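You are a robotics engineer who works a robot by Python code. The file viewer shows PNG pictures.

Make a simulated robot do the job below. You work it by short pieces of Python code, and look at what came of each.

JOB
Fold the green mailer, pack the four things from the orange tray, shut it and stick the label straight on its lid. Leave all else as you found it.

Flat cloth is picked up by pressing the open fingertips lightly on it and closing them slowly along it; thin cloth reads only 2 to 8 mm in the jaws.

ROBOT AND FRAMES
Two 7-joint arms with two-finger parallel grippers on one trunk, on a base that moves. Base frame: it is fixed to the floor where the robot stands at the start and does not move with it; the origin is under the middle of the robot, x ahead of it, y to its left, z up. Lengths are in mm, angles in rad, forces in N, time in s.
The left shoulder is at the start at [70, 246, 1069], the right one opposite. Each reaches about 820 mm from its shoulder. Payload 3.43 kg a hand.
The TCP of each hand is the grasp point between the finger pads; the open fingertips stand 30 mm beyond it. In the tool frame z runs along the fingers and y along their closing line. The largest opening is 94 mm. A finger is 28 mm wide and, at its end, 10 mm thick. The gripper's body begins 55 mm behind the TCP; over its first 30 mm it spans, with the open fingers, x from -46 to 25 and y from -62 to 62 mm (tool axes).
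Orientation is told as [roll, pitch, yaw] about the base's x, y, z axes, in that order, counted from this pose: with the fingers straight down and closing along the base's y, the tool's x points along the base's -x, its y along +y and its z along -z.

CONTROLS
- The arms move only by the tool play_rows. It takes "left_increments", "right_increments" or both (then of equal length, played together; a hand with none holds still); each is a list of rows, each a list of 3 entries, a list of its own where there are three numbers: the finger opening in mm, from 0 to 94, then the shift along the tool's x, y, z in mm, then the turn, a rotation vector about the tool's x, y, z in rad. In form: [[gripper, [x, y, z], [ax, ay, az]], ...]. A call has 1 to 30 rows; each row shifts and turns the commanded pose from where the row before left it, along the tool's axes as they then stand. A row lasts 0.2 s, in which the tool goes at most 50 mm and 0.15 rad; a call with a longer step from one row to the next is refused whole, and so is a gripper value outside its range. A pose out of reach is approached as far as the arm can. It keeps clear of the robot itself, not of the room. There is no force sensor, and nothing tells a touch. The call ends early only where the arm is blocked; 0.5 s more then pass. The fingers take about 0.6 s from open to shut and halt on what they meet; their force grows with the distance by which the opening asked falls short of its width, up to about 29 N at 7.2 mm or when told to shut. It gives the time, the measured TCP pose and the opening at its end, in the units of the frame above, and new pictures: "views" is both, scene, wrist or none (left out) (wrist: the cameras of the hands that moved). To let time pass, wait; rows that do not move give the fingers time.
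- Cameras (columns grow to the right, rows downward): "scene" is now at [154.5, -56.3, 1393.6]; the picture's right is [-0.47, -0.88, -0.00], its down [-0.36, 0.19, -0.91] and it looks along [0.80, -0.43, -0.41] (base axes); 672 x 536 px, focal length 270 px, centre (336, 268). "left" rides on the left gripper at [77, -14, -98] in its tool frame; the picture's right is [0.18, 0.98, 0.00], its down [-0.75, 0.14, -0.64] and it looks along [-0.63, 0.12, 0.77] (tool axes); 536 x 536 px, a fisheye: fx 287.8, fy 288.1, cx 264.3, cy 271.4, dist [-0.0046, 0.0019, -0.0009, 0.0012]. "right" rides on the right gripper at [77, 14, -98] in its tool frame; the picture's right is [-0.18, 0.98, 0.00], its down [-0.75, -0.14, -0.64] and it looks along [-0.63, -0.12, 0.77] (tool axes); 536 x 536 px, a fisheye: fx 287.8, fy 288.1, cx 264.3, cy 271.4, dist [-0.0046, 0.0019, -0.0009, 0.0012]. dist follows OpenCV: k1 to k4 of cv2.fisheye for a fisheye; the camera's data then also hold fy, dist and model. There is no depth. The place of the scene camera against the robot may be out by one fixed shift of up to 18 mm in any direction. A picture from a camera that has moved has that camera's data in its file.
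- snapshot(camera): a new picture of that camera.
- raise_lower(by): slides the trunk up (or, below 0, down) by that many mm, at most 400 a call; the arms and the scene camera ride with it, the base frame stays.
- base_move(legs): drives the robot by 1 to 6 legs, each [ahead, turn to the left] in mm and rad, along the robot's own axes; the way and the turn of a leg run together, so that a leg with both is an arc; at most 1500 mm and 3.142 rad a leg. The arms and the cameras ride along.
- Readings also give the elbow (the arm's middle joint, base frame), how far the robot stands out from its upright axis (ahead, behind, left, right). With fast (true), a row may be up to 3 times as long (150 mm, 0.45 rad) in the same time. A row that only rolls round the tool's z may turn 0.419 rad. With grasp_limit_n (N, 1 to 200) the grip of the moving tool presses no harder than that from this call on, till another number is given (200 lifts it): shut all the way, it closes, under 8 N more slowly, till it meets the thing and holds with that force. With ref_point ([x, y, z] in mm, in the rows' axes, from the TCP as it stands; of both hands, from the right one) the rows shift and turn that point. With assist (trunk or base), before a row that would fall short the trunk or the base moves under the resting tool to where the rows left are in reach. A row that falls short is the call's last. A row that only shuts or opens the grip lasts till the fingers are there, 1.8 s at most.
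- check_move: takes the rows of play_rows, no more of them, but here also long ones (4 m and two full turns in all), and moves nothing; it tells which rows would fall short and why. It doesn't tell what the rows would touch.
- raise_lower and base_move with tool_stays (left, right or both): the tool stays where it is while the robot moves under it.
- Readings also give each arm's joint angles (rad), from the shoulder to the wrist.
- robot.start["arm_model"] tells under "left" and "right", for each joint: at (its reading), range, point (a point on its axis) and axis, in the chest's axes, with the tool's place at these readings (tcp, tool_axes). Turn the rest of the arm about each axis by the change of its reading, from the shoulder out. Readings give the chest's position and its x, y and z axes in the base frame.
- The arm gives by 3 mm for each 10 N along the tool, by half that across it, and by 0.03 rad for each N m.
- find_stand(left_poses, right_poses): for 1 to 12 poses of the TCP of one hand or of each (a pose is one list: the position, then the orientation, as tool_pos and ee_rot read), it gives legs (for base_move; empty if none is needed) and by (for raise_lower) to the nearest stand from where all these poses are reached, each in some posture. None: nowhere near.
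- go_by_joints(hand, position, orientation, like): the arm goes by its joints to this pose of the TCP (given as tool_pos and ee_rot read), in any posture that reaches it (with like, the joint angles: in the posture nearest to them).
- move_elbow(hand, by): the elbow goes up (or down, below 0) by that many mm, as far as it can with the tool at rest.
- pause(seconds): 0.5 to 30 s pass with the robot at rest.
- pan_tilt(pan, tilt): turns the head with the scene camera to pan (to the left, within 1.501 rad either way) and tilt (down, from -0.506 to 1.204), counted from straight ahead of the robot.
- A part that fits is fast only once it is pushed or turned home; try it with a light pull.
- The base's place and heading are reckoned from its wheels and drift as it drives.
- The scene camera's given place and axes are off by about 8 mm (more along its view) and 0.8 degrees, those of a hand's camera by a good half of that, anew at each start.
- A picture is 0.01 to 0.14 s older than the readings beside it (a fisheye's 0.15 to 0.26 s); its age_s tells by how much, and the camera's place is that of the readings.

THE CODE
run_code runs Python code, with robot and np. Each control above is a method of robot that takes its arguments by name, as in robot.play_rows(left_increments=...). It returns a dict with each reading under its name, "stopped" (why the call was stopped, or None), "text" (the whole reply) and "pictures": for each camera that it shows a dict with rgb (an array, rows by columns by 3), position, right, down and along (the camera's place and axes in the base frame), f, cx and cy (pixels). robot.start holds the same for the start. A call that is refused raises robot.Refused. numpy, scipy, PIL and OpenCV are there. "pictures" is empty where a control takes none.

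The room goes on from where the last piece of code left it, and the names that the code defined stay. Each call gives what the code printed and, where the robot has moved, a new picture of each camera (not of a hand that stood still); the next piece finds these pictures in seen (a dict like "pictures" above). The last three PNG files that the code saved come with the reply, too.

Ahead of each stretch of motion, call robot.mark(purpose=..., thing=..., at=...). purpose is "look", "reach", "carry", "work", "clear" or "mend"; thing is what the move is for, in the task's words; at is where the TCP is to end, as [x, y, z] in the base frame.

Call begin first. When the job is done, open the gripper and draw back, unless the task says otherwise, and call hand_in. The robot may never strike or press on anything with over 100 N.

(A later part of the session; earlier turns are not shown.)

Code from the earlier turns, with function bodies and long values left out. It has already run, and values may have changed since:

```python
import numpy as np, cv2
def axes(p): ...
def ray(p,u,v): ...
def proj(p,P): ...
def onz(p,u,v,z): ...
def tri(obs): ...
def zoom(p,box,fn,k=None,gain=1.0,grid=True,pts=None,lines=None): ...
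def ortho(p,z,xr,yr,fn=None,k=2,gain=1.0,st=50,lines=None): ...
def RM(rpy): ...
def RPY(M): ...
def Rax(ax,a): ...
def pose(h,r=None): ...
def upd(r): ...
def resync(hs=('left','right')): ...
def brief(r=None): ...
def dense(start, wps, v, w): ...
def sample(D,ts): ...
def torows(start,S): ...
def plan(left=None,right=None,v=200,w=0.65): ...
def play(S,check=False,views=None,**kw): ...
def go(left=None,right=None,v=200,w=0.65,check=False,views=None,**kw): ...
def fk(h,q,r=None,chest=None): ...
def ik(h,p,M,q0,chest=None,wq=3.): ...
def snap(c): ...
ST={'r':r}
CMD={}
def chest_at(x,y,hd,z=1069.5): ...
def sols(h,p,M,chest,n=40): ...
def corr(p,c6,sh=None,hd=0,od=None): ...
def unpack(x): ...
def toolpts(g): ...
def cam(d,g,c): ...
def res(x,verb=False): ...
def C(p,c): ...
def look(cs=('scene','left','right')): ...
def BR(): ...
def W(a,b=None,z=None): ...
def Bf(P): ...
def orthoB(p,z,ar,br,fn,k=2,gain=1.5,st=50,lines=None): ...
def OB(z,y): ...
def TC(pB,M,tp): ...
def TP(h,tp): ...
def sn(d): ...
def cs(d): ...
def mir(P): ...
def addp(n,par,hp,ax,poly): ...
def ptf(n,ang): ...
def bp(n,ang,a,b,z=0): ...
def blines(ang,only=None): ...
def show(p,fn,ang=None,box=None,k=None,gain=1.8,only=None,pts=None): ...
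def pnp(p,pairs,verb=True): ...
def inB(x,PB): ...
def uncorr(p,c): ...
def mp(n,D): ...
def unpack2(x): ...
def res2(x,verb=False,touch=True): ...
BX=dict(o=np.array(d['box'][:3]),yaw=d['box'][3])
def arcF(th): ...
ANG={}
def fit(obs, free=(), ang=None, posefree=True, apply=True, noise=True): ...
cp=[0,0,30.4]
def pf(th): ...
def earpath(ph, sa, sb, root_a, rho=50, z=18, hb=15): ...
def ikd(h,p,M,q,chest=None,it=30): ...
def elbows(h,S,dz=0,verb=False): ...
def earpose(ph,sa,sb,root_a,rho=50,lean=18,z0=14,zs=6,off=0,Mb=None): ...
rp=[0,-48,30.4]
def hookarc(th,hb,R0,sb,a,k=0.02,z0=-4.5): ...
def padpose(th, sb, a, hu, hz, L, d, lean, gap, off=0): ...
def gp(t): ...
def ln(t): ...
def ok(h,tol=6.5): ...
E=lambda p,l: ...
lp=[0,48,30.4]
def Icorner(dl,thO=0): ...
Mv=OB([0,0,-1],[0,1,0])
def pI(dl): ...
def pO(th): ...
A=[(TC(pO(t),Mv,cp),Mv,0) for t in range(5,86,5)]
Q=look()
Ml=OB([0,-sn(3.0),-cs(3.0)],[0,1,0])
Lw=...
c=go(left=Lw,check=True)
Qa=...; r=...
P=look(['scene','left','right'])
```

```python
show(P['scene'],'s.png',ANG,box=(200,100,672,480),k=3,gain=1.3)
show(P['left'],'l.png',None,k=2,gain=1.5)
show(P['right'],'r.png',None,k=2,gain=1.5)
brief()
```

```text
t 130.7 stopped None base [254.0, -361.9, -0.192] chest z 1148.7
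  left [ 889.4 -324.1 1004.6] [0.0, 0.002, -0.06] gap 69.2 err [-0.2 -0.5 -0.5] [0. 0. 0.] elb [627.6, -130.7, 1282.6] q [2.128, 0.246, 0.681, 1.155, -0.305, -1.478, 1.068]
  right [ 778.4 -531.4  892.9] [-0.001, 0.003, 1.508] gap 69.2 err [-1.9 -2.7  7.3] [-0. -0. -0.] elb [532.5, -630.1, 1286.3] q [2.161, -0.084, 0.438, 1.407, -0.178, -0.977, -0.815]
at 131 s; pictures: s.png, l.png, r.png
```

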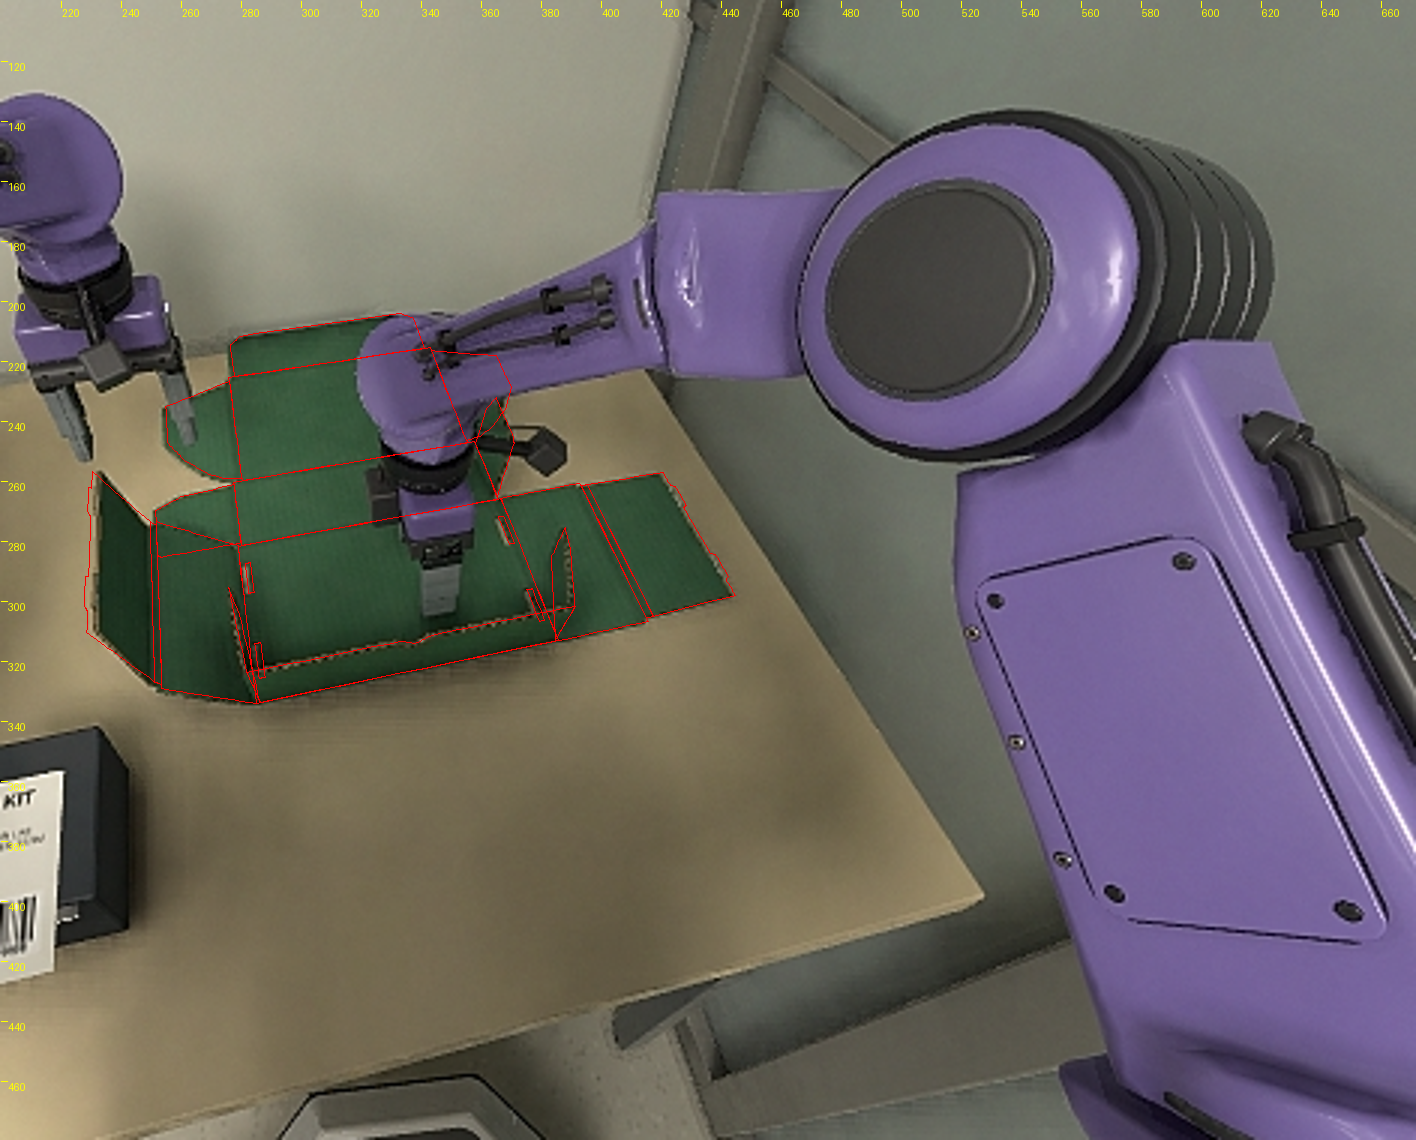

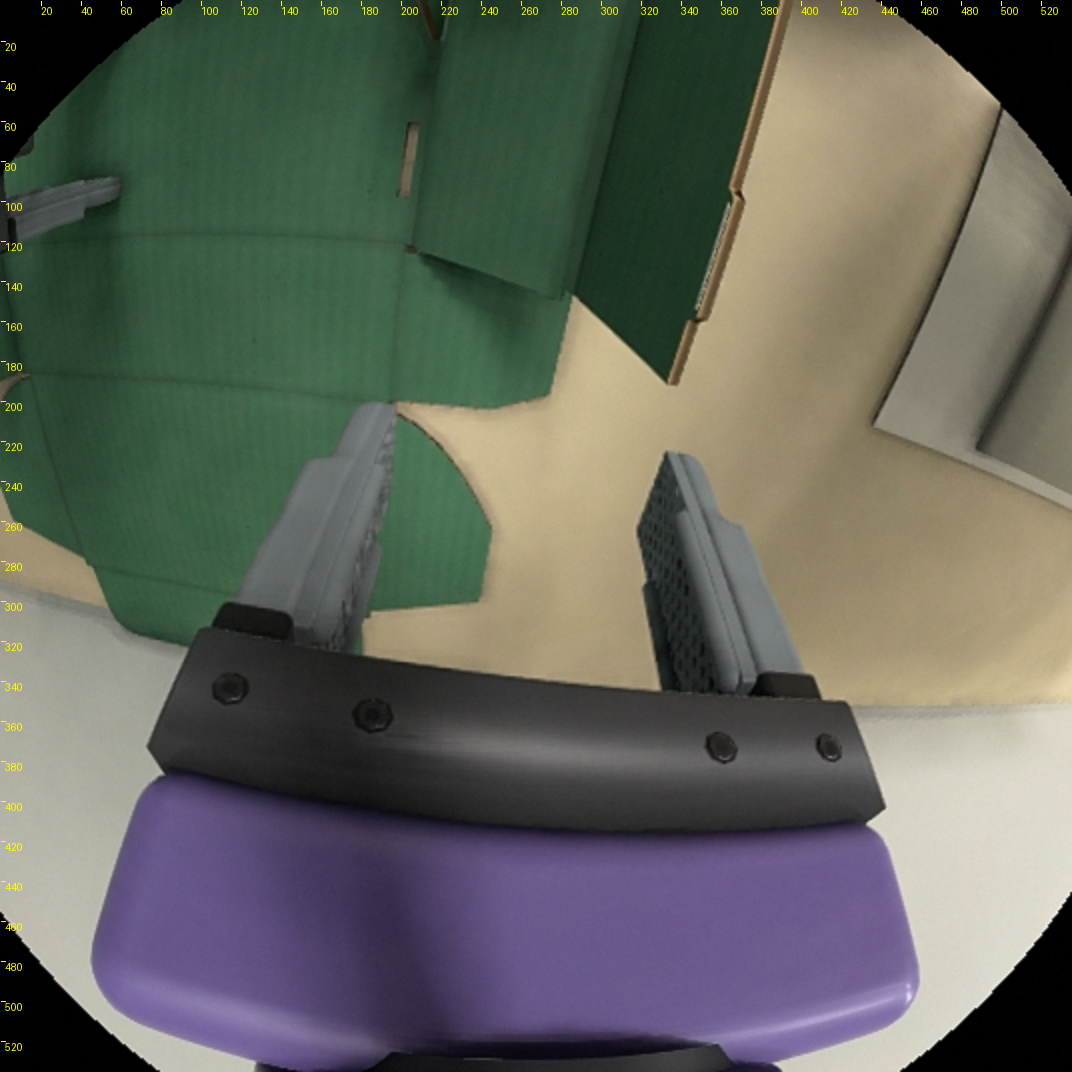

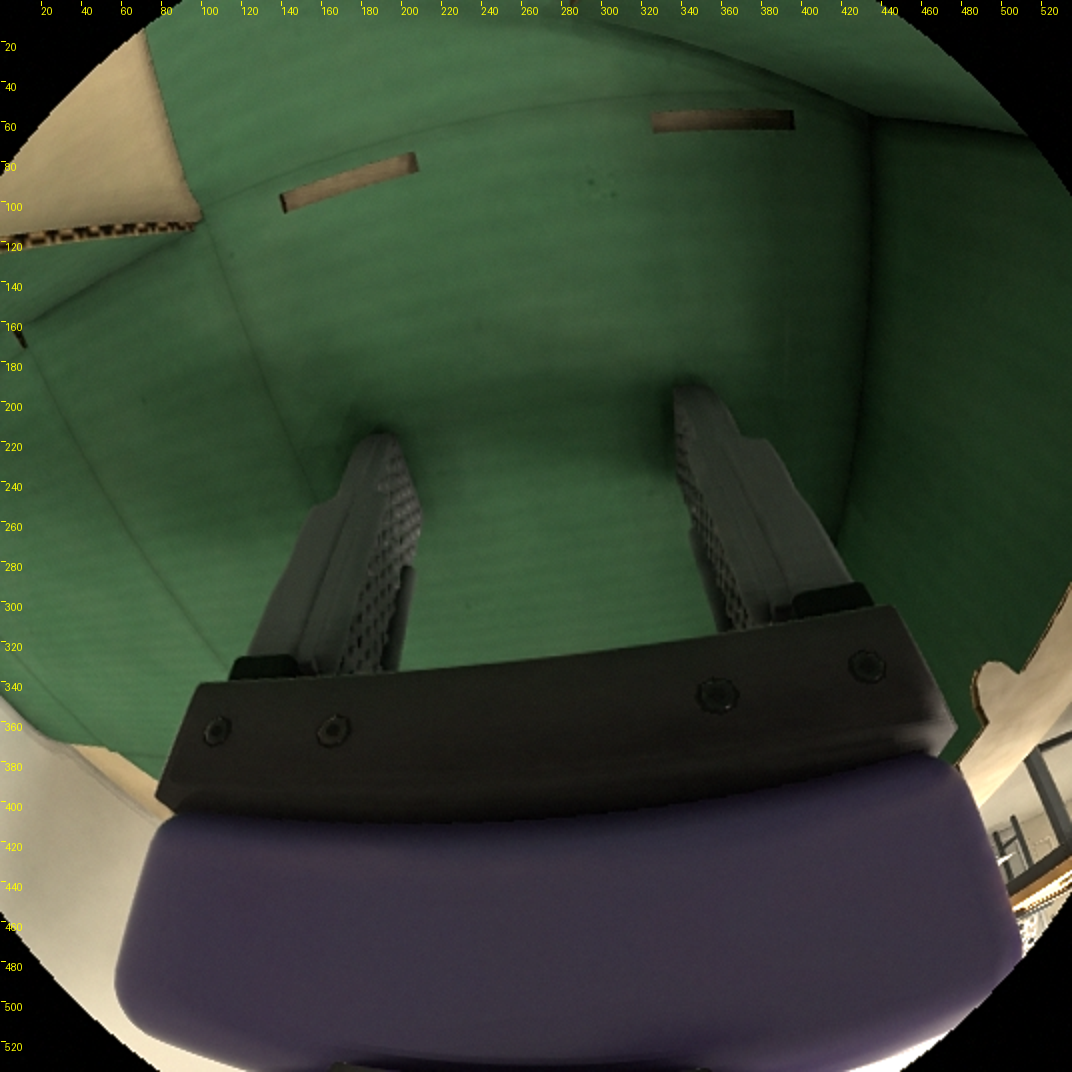

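```python
fit([(P['left'],[('B',41,114.7,203.5,79),('KL',136.7,192.3,273.5,196),('TL',224,178.5,244.5,263),('TL',278,178.5,238.5,299),('IL',72,280.8,334,190),('OL',78.5,199.7,282,147)]),
     (P['right'],[('B',41,-114.7,174,90.5),('B',-41,-114.7,361,59.5)])],free=['OL','IL'])
show(P['left'],'l.png',ANG,box=(120,20,420,320),k=4,gain=1.5)
print(BX,ANG)
print(Ml, RPY(Ml), RPY(Mv), TP('left',lp), TP('right',cp))
```

```text
rms 0.68 shift B [1.6 2.7 0. ] yaw deg -0.09 {'OL': 37.0, 'IL': 26.4} cam [-0.33 -0.95 -2.09  0.33  0.95 -0.89]
{'o': array([ 768.39, -493.73,  862.67]), 'yaw': np.float64(-0.06388755211478515)} {'F': 78, 'FR': 75, 'FL': 85, 'OR': 1, 'KR': 82, 'IL': 26.43422068470835, 'OL': 36.97947171814957, 'SL': 15}
[[-1.    0.06 -0.  ]
 [ 0.06  1.   -0.05]
 [ 0.   -0.05 -1.  ]] [-0.05  0.   -0.06] [ 0.    0.   -0.06] [109.69 225.01 111.53] [ 12.43 -37.05  -0.17]
at 131 s; pictures: l.png
```

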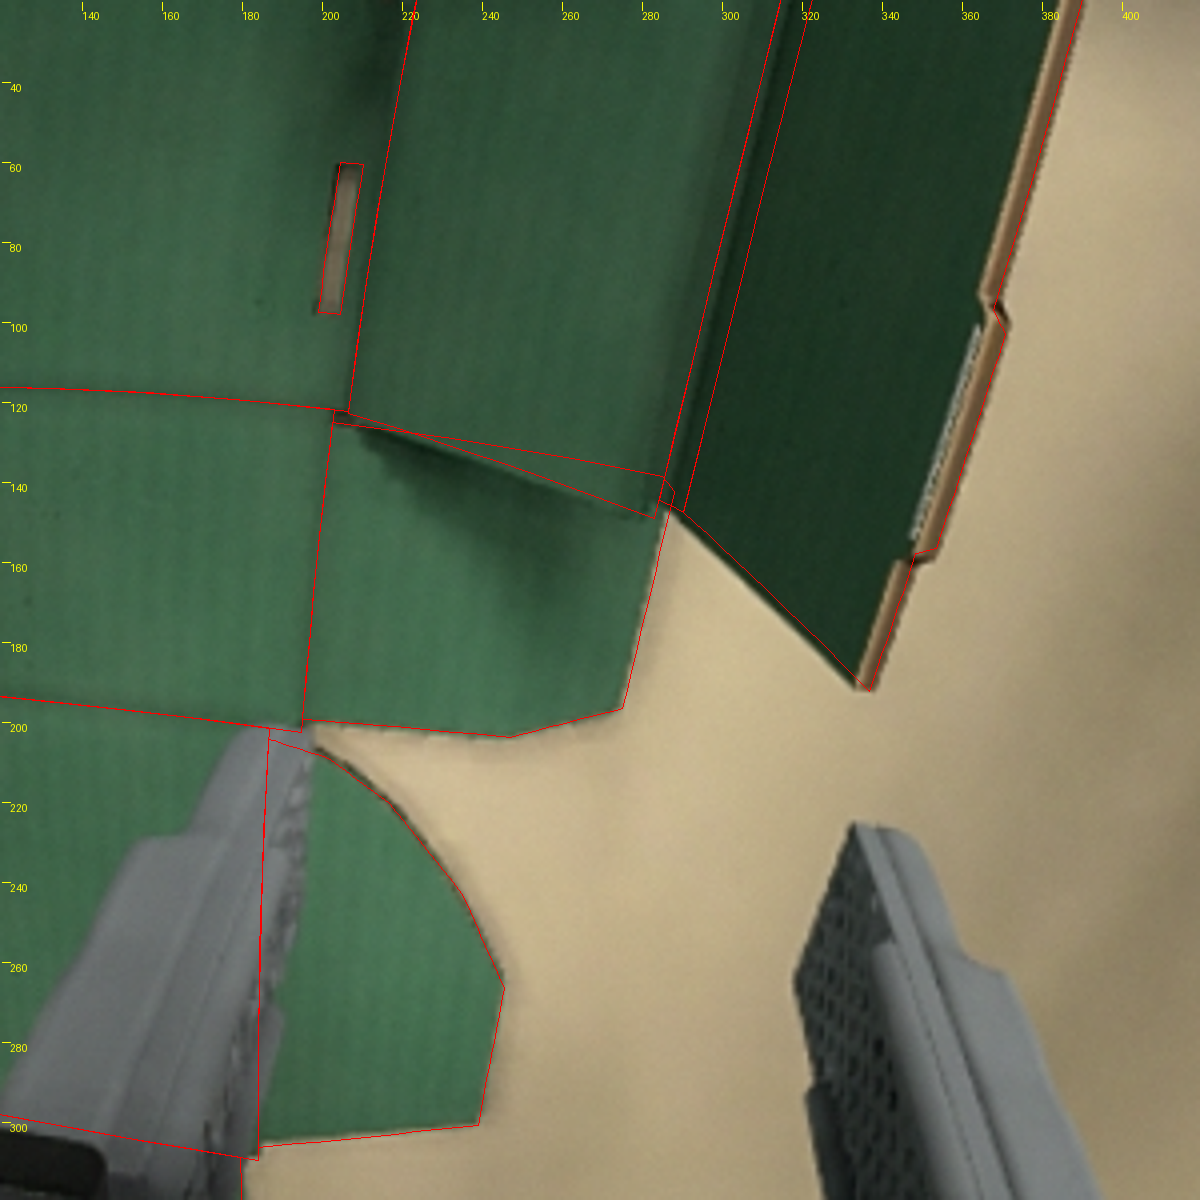

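```python
Lw=[(TC([113,200,60],Ml,lp),Ml,94),(TC([113,198,12],Ml,lp),Ml,94)]
robot.mark(purpose='reach',thing='back left ear of the green mailer',at=[float(x) for x in Lw[-1][0]])
go(left=Lw,v=160)
P=look(['left']); print(TP('left',lp))
show(P['left'],'l.png',ANG,box=(140,60,440,300),k=4,gain=1.5,pts=[W(TP('left',[13.5,48,30.4])),W(TP('left',[-13.5,48,30.4]))])
```

```text
t 132.1 stopped None base [254.0, -361.9, -0.192] chest z 1148.4
  left [ 890.7 -351.   907.4] [-0.053, -0.003, -0.061] gap 94.0 err [-0.2 -1.4 -0.1] [-0. -0.  0.] elb [648.7, -148.5, 1229.0] q [1.93, 0.192, 0.681, 1.094, -0.405, -1.264, 1.005]
  right [ 778.4 -531.4  892.9] [-0.001, 0.003, 1.508] gap 69.2 err [-1.9 -2.7  7.3] [-0. -0. -0.] elb [532.5, -630.1, 1286.3] q [2.161, -0.084, 0.438, 1.407, -0.176, -0.977, -0.815]
[112.91 196.57  11.83]
at 132 s; pictures: scene, left, l.png
```

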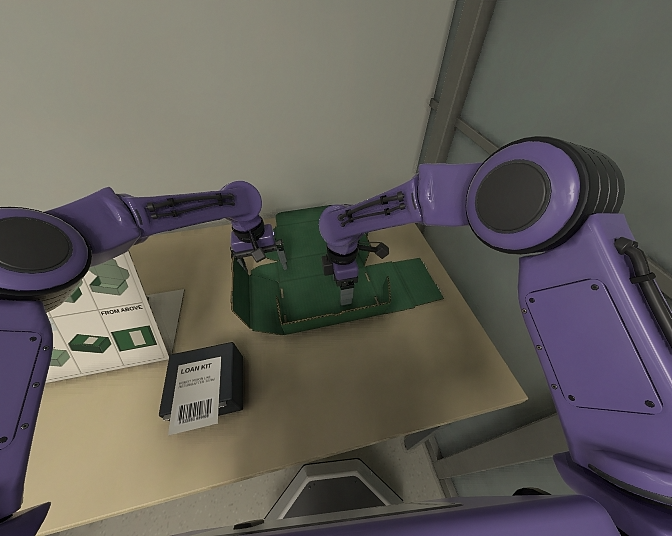

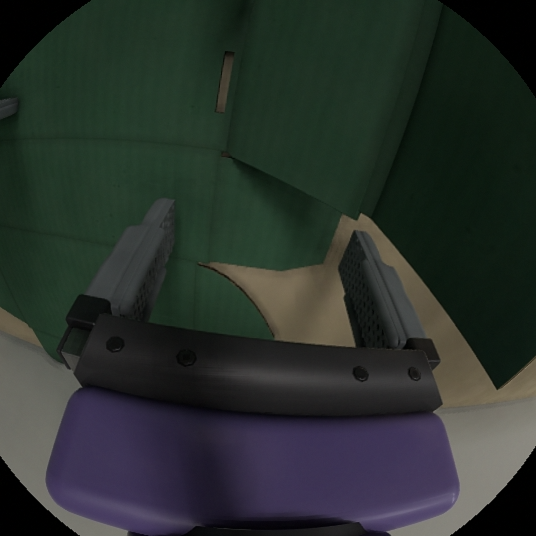

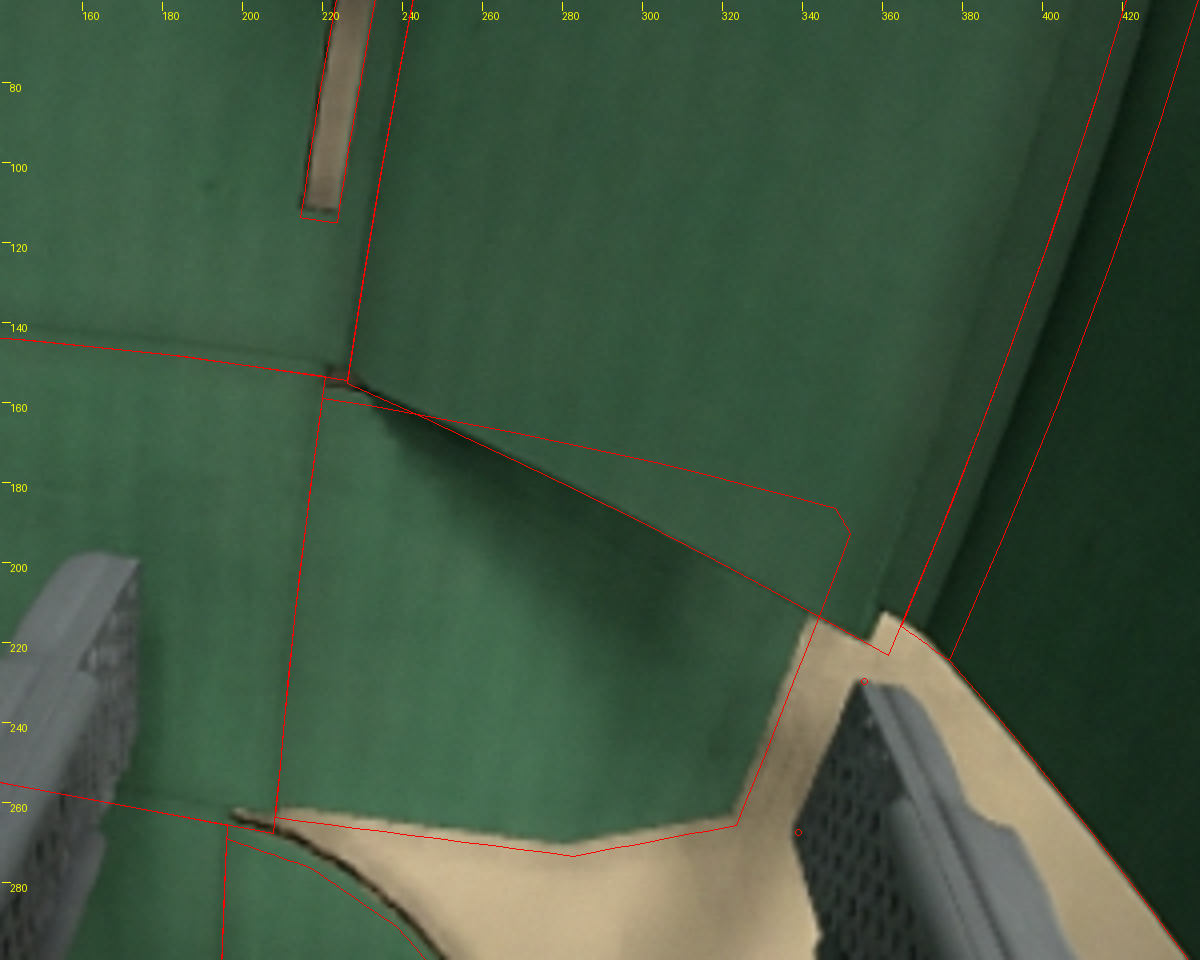

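```python
BX['o']=W(-1.5,-0.5,0)
aK=113
Lw=[(TC([aK,197,-4.0],Ml,lp),Ml,94,50),(TC([aK,191,-4.0],Ml,lp),Ml,94,30),(TC([aK,184.5,-3.8],Ml,lp),Ml,94,20),(TC([aK,184,6],Ml,lp),Ml,94,25)]
robot.mark(purpose='work',thing='back left ear of the green mailer',at=[float(x) for x in Lw[-1][0]])
go(left=Lw)
P=look(['left']); print(TP('left',lp))
show(P['left'],'l.png',ANG,box=(140,60,440,320),k=4,gain=1.8,pts=[W(TP('left',[13.5,48,30.4])),W(TP('left',[-13.5,48,30.4]))])
```

```text
STOPPED stopped in row 7 (right hand): the arm was blocked; the commanded pose is now the measured one
t 133.9 stopped stopped in row 7 (right hand): the arm was blocked; the commanded pose is now the measured one base [254.0, -361.9, -0.192] chest z 1148.5
  left [ 890.9 -360.1  891.1] [-0.035, -0.002, -0.06] gap 93.9 err [0. 0. 0.] [0. 0. 0.] elb [653.2, -164.2, 1219.8] q [1.901, 0.15, 0.663, 1.063, -0.407, -1.244, 1.011]
  right [ 777.1 -530.8  893.6] [0.0, 0.002, 1.505] gap 69.7 err [-3.2 -2.1  8. ] [-0.    0.   -0.01] elb [529.5, -632.3, 1288.6] q [2.166, -0.08, 0.44, 1.414, -0.176, -0.976, -0.817]
[115.11 188.58  -3.63]
at 134 s; pictures: scene, left, l.png
```

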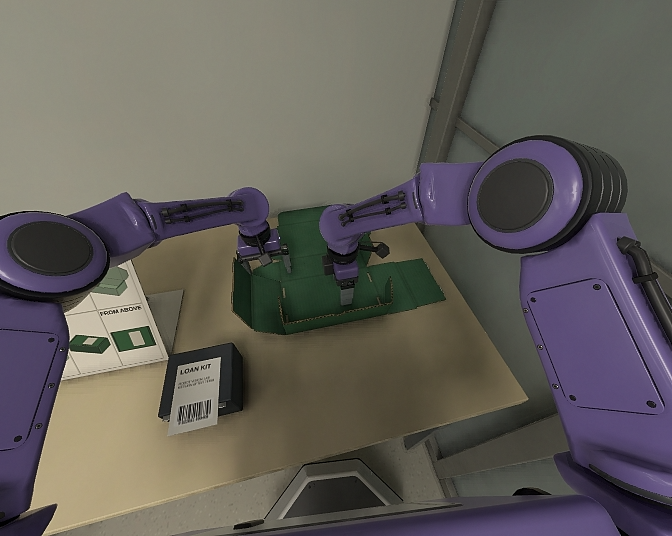

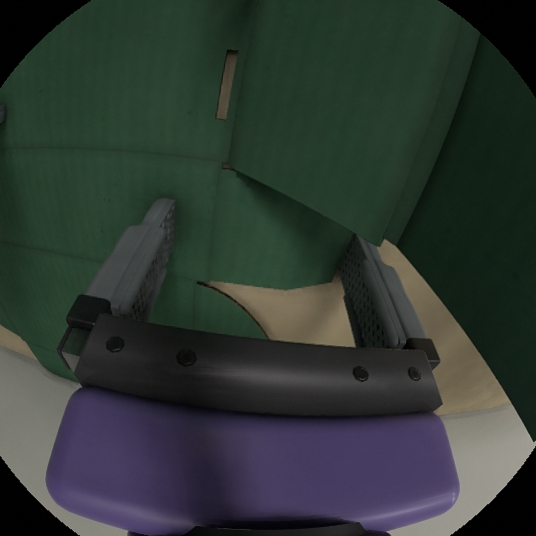

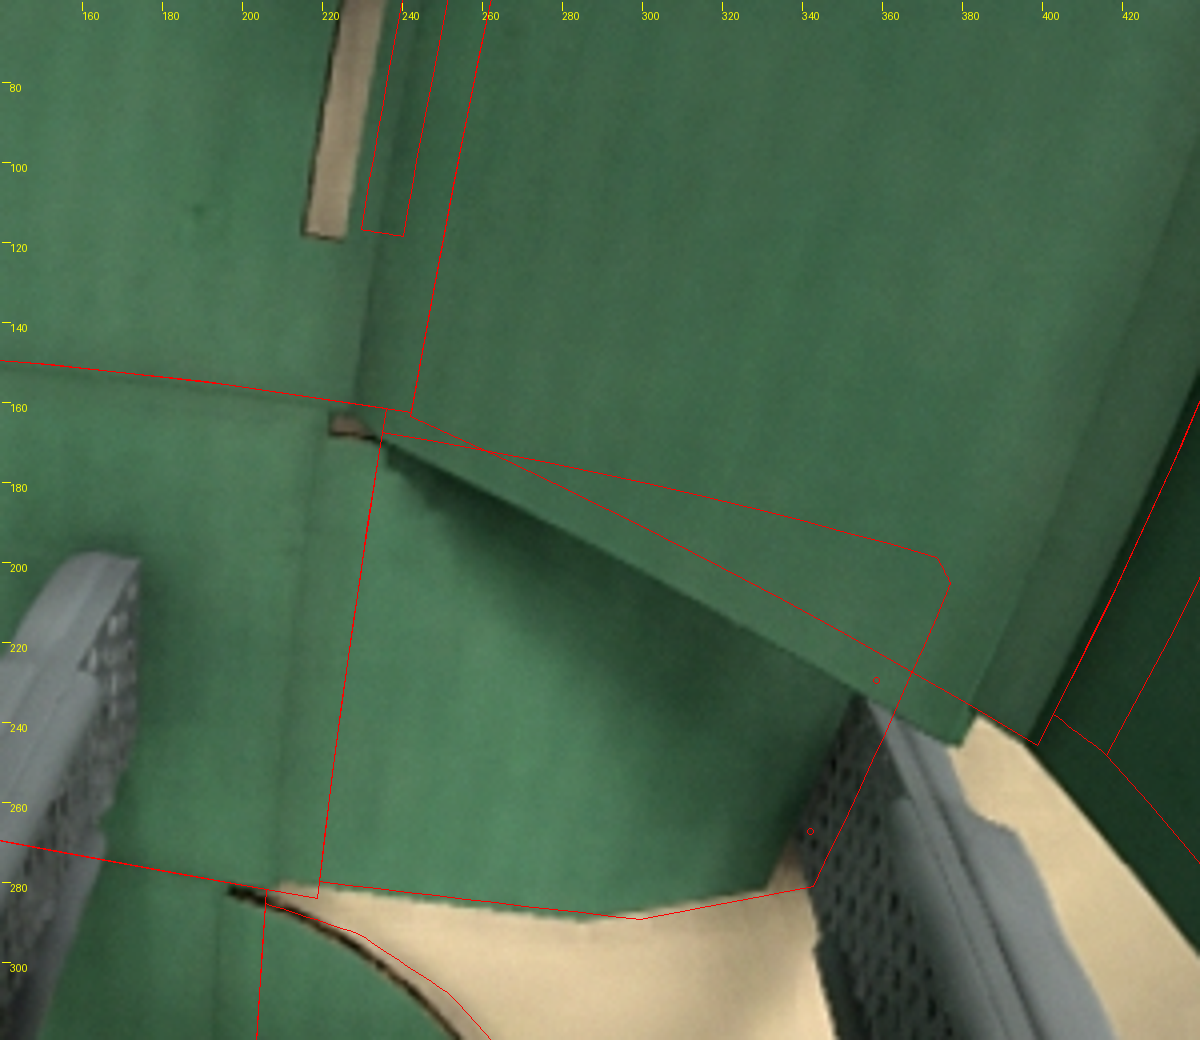

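```python
P=look(['scene','left','right'])
show(P['right'],'r.png',ANG,box=(60,20,460,240),k=3,gain=1.8)
show(P['left'],'l.png',None,box=(180,30,420,320),k=4,gain=2.2)
print(ST['r']['text'])
r=upd(robot.snapshot(camera='left')); print(r.keys())
```

```text
t: 133.9
left_tool_pos: [890.9, -360.1, 891.1]
left_ee_rot: [-0.035, -0.002, -0.06]
left_finger_gap: 93.9
left_joint angles: [1.901, 0.15, 0.663, 1.063, -0.407, -1.244, 1.011]
left_elbow: [653.2, -164.2, 1219.8]
right_tool_pos: [777.1, -530.8, 893.6]
right_ee_rot: [0.0, 0.002, 1.505]
right_finger_gap: 69.7
right_joint angles: [2.166, -0.08, 0.44, 1.414, -0.176, -0.976, -0.817]
right_elbow: [529.5, -632.3, 1288.6]
left joints allow a turn about the tool's z of: [4.363, -2.443]
trunk travel left (down, up): [-729.0, 111.0]
robot x, y, heading: [254.0, -361.9, -0.192]
stands out: [682.0, 272.0, 348.0, 309.0]
chest position: [254.1, -362.7, 1148.5]
chest axes: [[0.9815, -0.1913, 0.0003], [0.1913, 0.9815, 0.0004], [-0.0004, -0.0003, 1.0]]
head pan, tilt: [-0.099, 0.852]
stopped in row 7 (right hand): the arm was blocked; the commanded pose is now the measured one
dict_keys(['stopped', 'text', 'taken', 'pictures'])
at 134 s; pictures: r.png, l.png
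```

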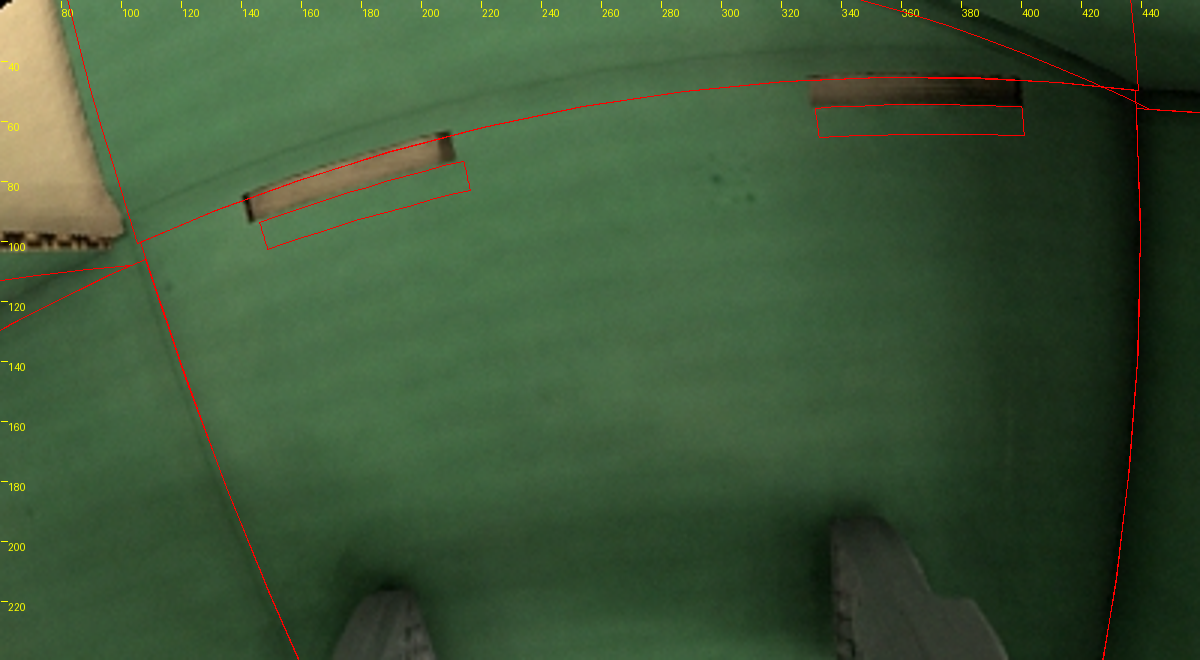

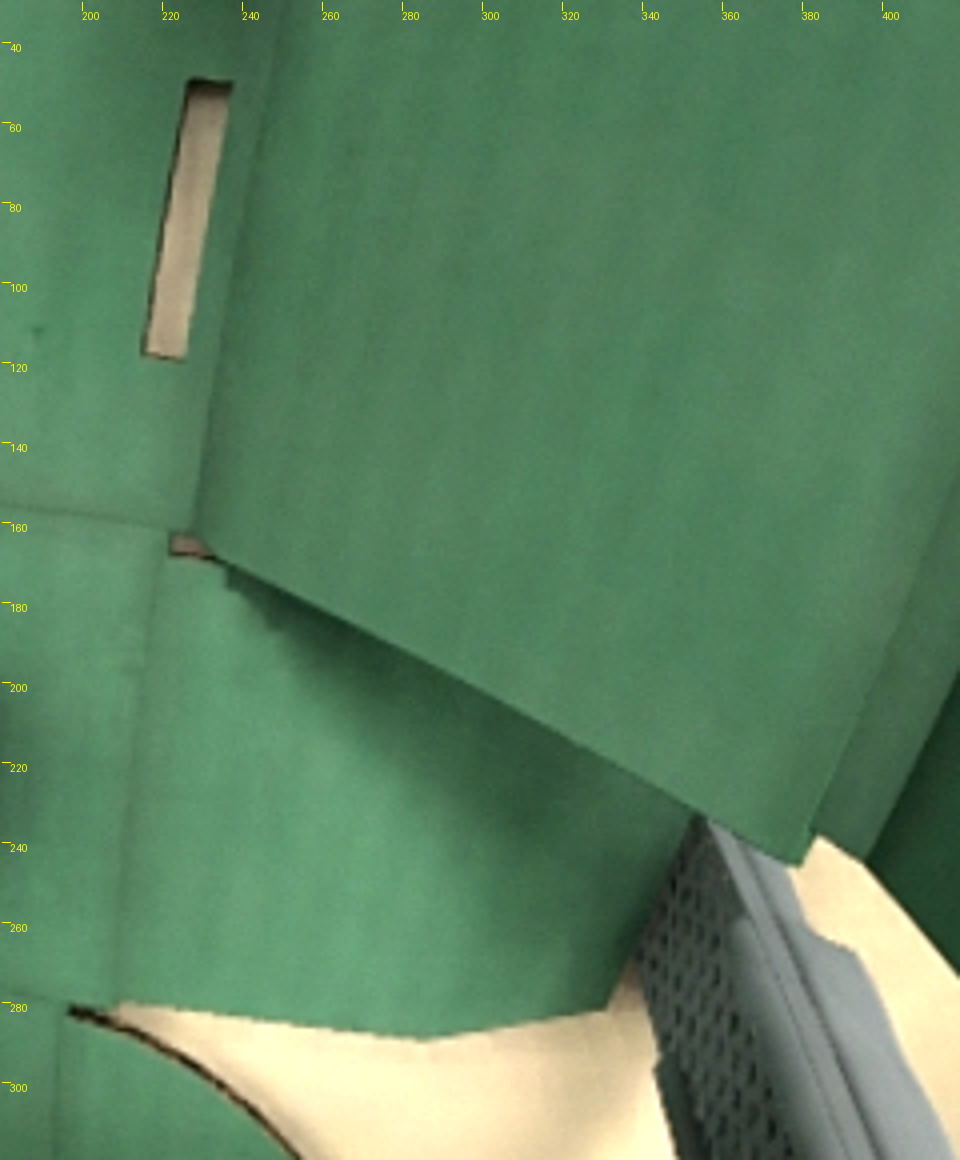

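```python
def campose(h):
    p=snap(h); p0=robot.start['pictures'][h]; r0=robot.start
    A0=np.array([p0['right'],p0['down'],p0['along']]).T; A=np.array([p['right'],p['down'],p['along']]).T
    M0=RM(r0[h+'_ee_rot']); t0=np.array(r0[h+'_tool_pos'])
    Rc=M0.T@A0; tc=M0.T@(np.array(p0['position'])-t0)
    M=A@Rc.T; return np.array(p['position'])-M@tc,M
np.set_printoptions(precision=3,suppress=True)
for h in('left','right'):
    t,M=campose(h); print(h,t,RPY(M),Bf(t+M@np.array(lp if h=='left' else cp)))
c=robot.check_move(left_increments=[[94,[0,0,0],[0,0,0]]]); print(c)
fit([(P['left'],[('B',41,114.7,226,84),('KL',136.7,192.3,331,281.5),('KL',149.1,168.2,285,289)]),
     (P['right'],[('B',41,-114.7,175.5,78),('B',-41,-114.7,364.5,49.5)])],free=[])
np.set_printoptions(precision=2,suppress=True)
```

```text
left [ 892.344 -360.478  893.196] [-0.036 -0.004 -0.059] [116.583 188.269  -1.581]
right [ 780.486 -532.862  894.025] [0.    0.003 1.505] [ 16.059 -37.888   0.958]
{'stopped': None, 'text': 'every row is in reach', 'every row is in reach': '', 'pictures': {}}
rms 0.61 shift B [ 1.321 -5.506  0.   ] yaw deg -0.66 {} cam [-0.83  -0.079 -0.834  0.831  0.072  0.467]
at 134 s; pictures: scene
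```

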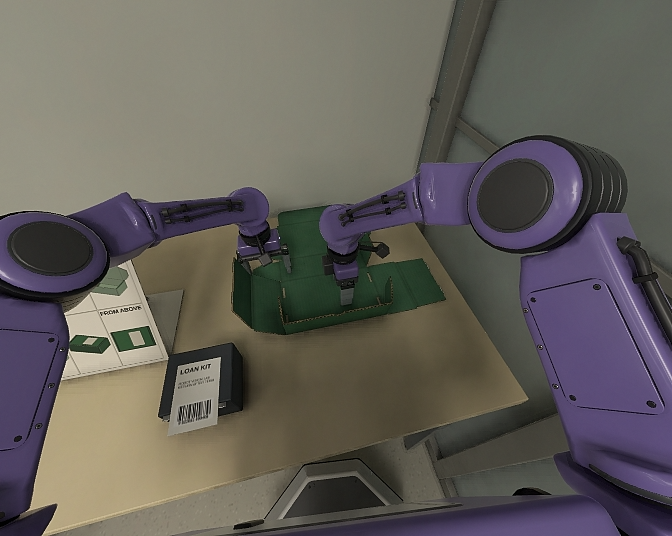

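```python
r=upd(robot.pause(seconds=0.5)); resync(); brief()
print(TP('left',lp),TP('left',rp),TP('right',cp),CMD['left'][2],CMD['right'][2])
P=look(['left'])
show(P['left'],'l.png',ANG,box=(280,200,400,320),k=8,gain=2.2,pts=[W(TP('left',[13.5,48,30.4])),W(TP('left',[-13.5,48,30.4]))])
```

```text
t 134.5 stopped None base [254.0, -361.9, -0.192] chest z 1148.7
  left [ 891.9 -358.   890.7] [-0.038, -0.002, -0.056] gap 93.4 err [0. 0. 0.] [0. 0. 0.] elb [651.5, -161.7, 1220.1] q [1.897, 0.154, 0.665, 1.059, -0.405, -1.246, 1.007]
  right [ 777.1 -530.8  893.6] [0.0, 0.004, 1.505] gap 69.6 err [0. 0. 0.] [0. 0. 0.] elb [529.5, -632.3, 1288.6] q [2.164, -0.082, 0.438, 1.412, -0.176, -0.976, -0.817]
[112.21 197.45  -4.17] [114.06 101.54  -0.52] [ 11.59 -30.43   0.53] 94.0 70.0
at 134 s; pictures: scene, l.png
```

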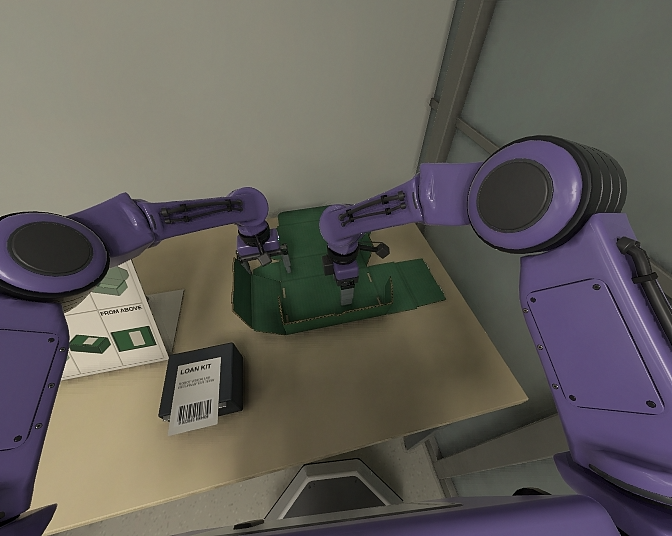

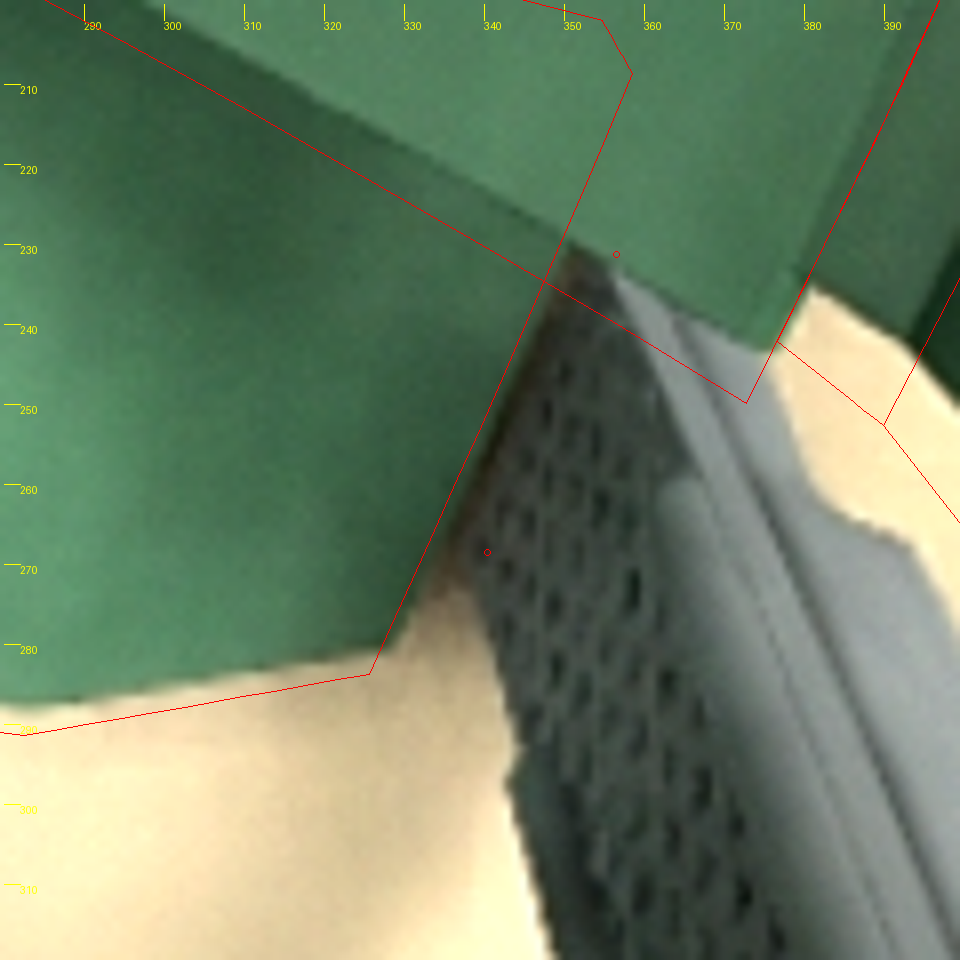

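```python
pr=CMD['right'][0]+[0,0,-5.5]
robot.mark(purpose='mend',thing='base of the green mailer',at=[float(x) for x in pr])
go(right=[(pr,None,70,30)],left=[(TC([aK,197,-3.5],Ml,lp),Ml,94,30)])
print(TP('left',lp),TP('right',cp))
if not ST['r']['stopped']:
    Lw=[(TC([aK,193,-4.2],Ml,lp),Ml,94,25),(TC([aK,187.5,-4.0],Ml,lp),Ml,94,20),(TC([aK,186.5,6],Ml,lp),Ml,94,25)]
    robot.mark(purpose='work',thing='back left ear of the green mailer',at=[float(x) for x in Lw[-1][0]])
    go(left=Lw)
P=look(['left']); print(TP('left',lp))
show(P['left'],'l.png',ANG,box=(180,30,420,320),k=4,gain=2.2,pts=[W(TP('left',[13.5,48,30.4])),W(TP('left',[-13.5,48,30.4]))])
```

```text
t 135.7 stopped None base [254.0, -361.9, -0.192] chest z 1148.6
  left [ 891.2 -359.6  894.2] [-0.052, -0.002, -0.066] gap 93.9 err [-1.3 -1.6  2.2] [ 0. -0. -0.] elb [652.3, -162.1, 1220.6] q [1.897, 0.161, 0.67, 1.061, -0.401, -1.241, 0.991]
  right [ 777.1 -530.8  893.5] [0.0, 0.004, 1.505] gap 69.6 err [0.  0.  5.4] [-0.  0.  0.] elb [530.7, -631.3, 1285.7] q [2.161, -0.08, 0.438, 1.408, -0.176, -0.977, -0.817]
[112.11 195.35  -1.32] [ 11.59 -30.43   0.43]
t 137.3 stopped None base [254.0, -361.9, -0.192] chest z 1148.7
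  left [ 890.8 -365.1  901.9] [-0.038, -0.007, -0.069] gap 93.9 err [-0.9  3.4  0.4] [ 0.01 -0.01 -0.01] elb [649.8, -166.7, 1221.7] q [1.909, 0.138, 0.67, 1.045, -0.384, -1.271, 1.005]
  right [ 776.9 -530.7  893.5] [0.0, 0.006, 1.502] gap 69.7 err [-0.2  0.1  5.4] [-0.  0. -0.] elb [532.7, -630.6, 1287.1] q [2.161, -0.08, 0.436, 1.407, -0.176, -0.977, -0.817]
[112.42 190.3    7.03]
at 137 s; pictures: scene, left, l.png
```

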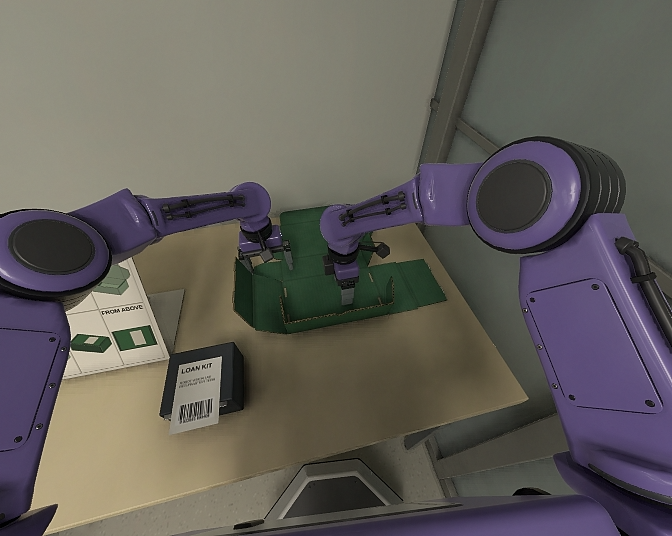

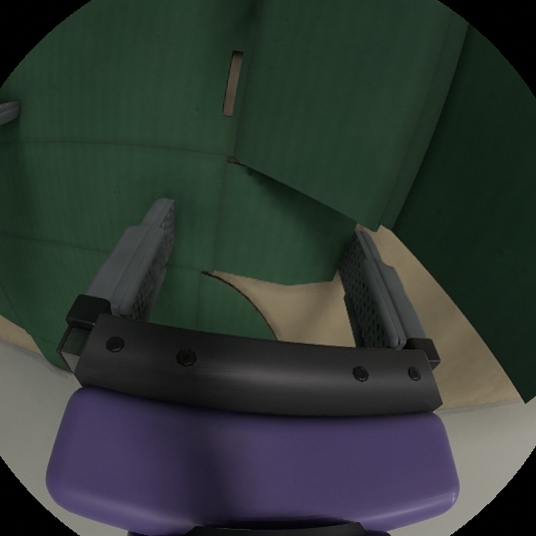

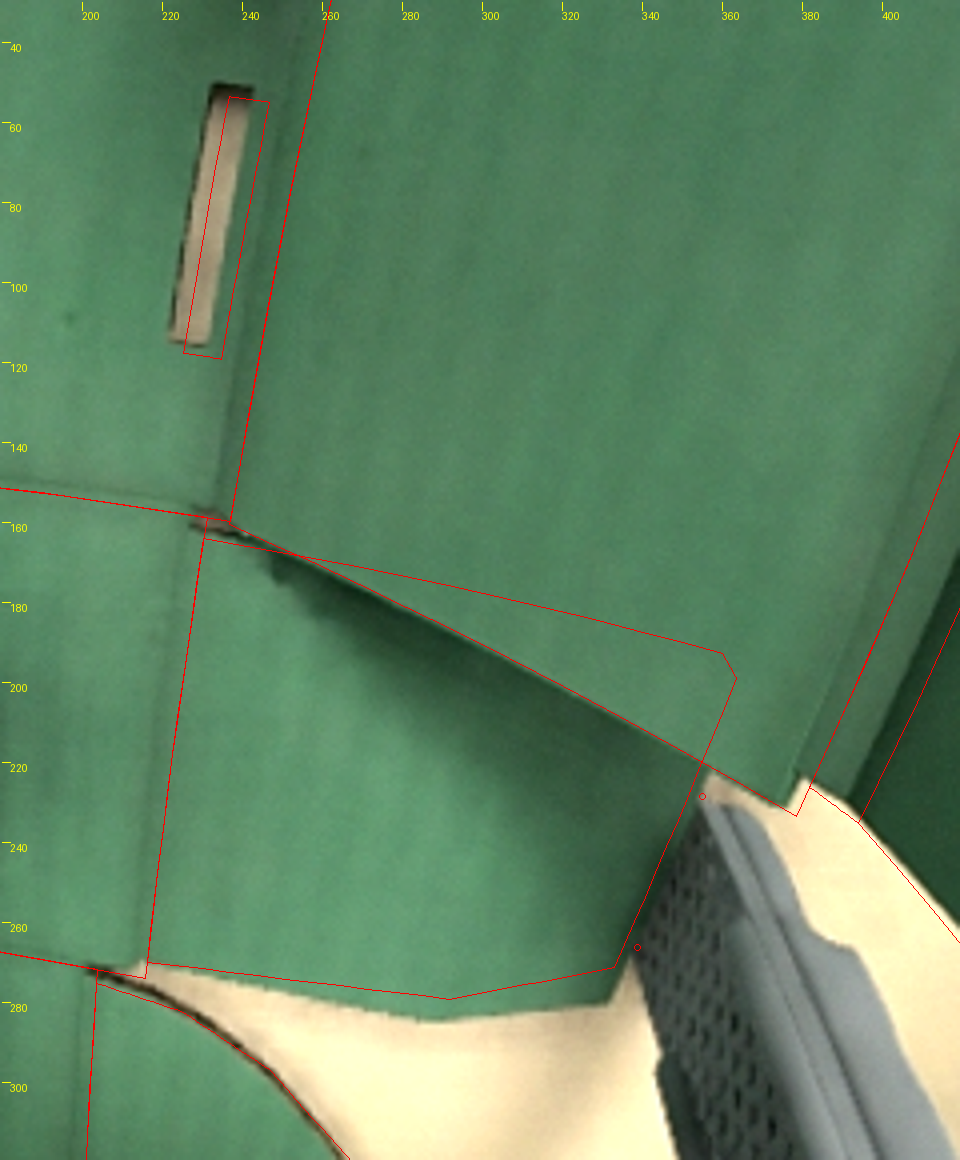

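```python
BX['o']=W(-1,-2,0)
Lw=[(TC(hookarc(th,118.3,69,1,aK),Ml,lp),Ml,94,45) for th in range(14,63,6)]
robot.mark(purpose='work',thing='back left ear of the green mailer',at=[float(x) for x in Lw[-1][0]])
go(left=Lw)
P=look(['left']); print(TP('left',lp))
show(P['left'],'l.png',dict(ANG,KL=60),box=(180,30,480,380),k=3,gain=2.0,pts=[W(TP('left',[13.5,48,30.4])),W(TP('left',[-13.5,48,30.4]))])
```

```text
t 139.6 stopped None base [254.0, -361.9, -0.192] chest z 1149.8
  left [ 886.1 -405.7  954.9] [-0.051, -0.002, -0.066] gap 93.9 err [-1.8 -0.2  1.8] [ 0. -0. -0.] elb [638.9, -191.9, 1238.4] q [1.965, 0.054, 0.705, 0.969, -0.278, -1.395, 1.075]
  right [ 776.9 -530.9  893.5] [0.0, 0.004, 1.502] gap 69.6 err [-0.2 -0.1  5.4] [-0.  0. -0.] elb [532.7, -630.6, 1287.1] q [2.161, -0.082, 0.438, 1.407, -0.176, -0.977, -0.817]
[111.49 151.03  59.43]
at 140 s; pictures: scene, left, l.png
```

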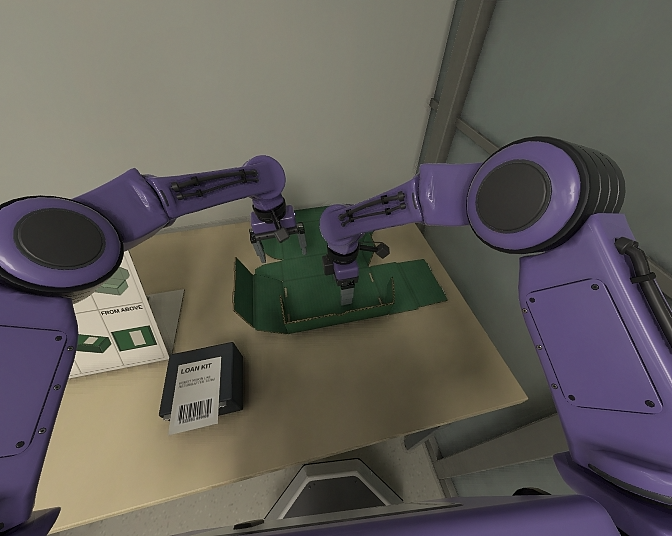

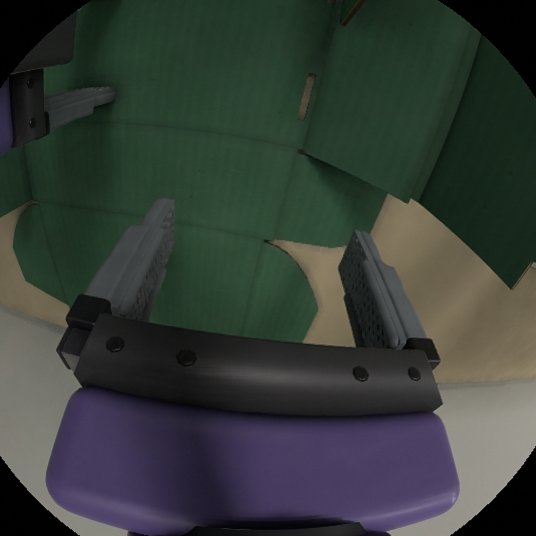

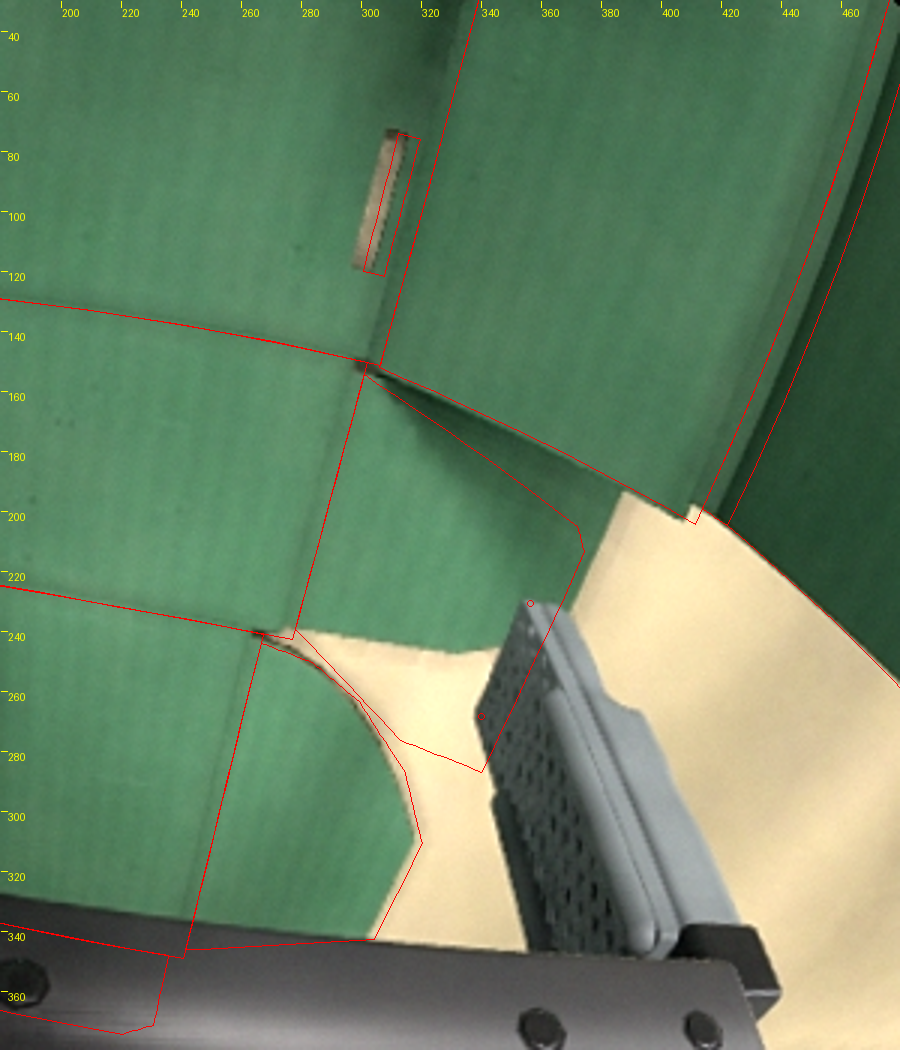

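```python
P=look(['scene','left','right'])
show(P['left'],'l.png',None,box=(250,120,430,300),k=6,gain=2.0)
show(P['right'],'r.png',ANG,box=(60,10,460,240),k=3,gain=1.8)
show(P['scene'],'s.png',ANG,box=(220,200,340,320),k=8,gain=1.5)
```

```text
at 140 s; pictures: l.png, r.png, s.png
```

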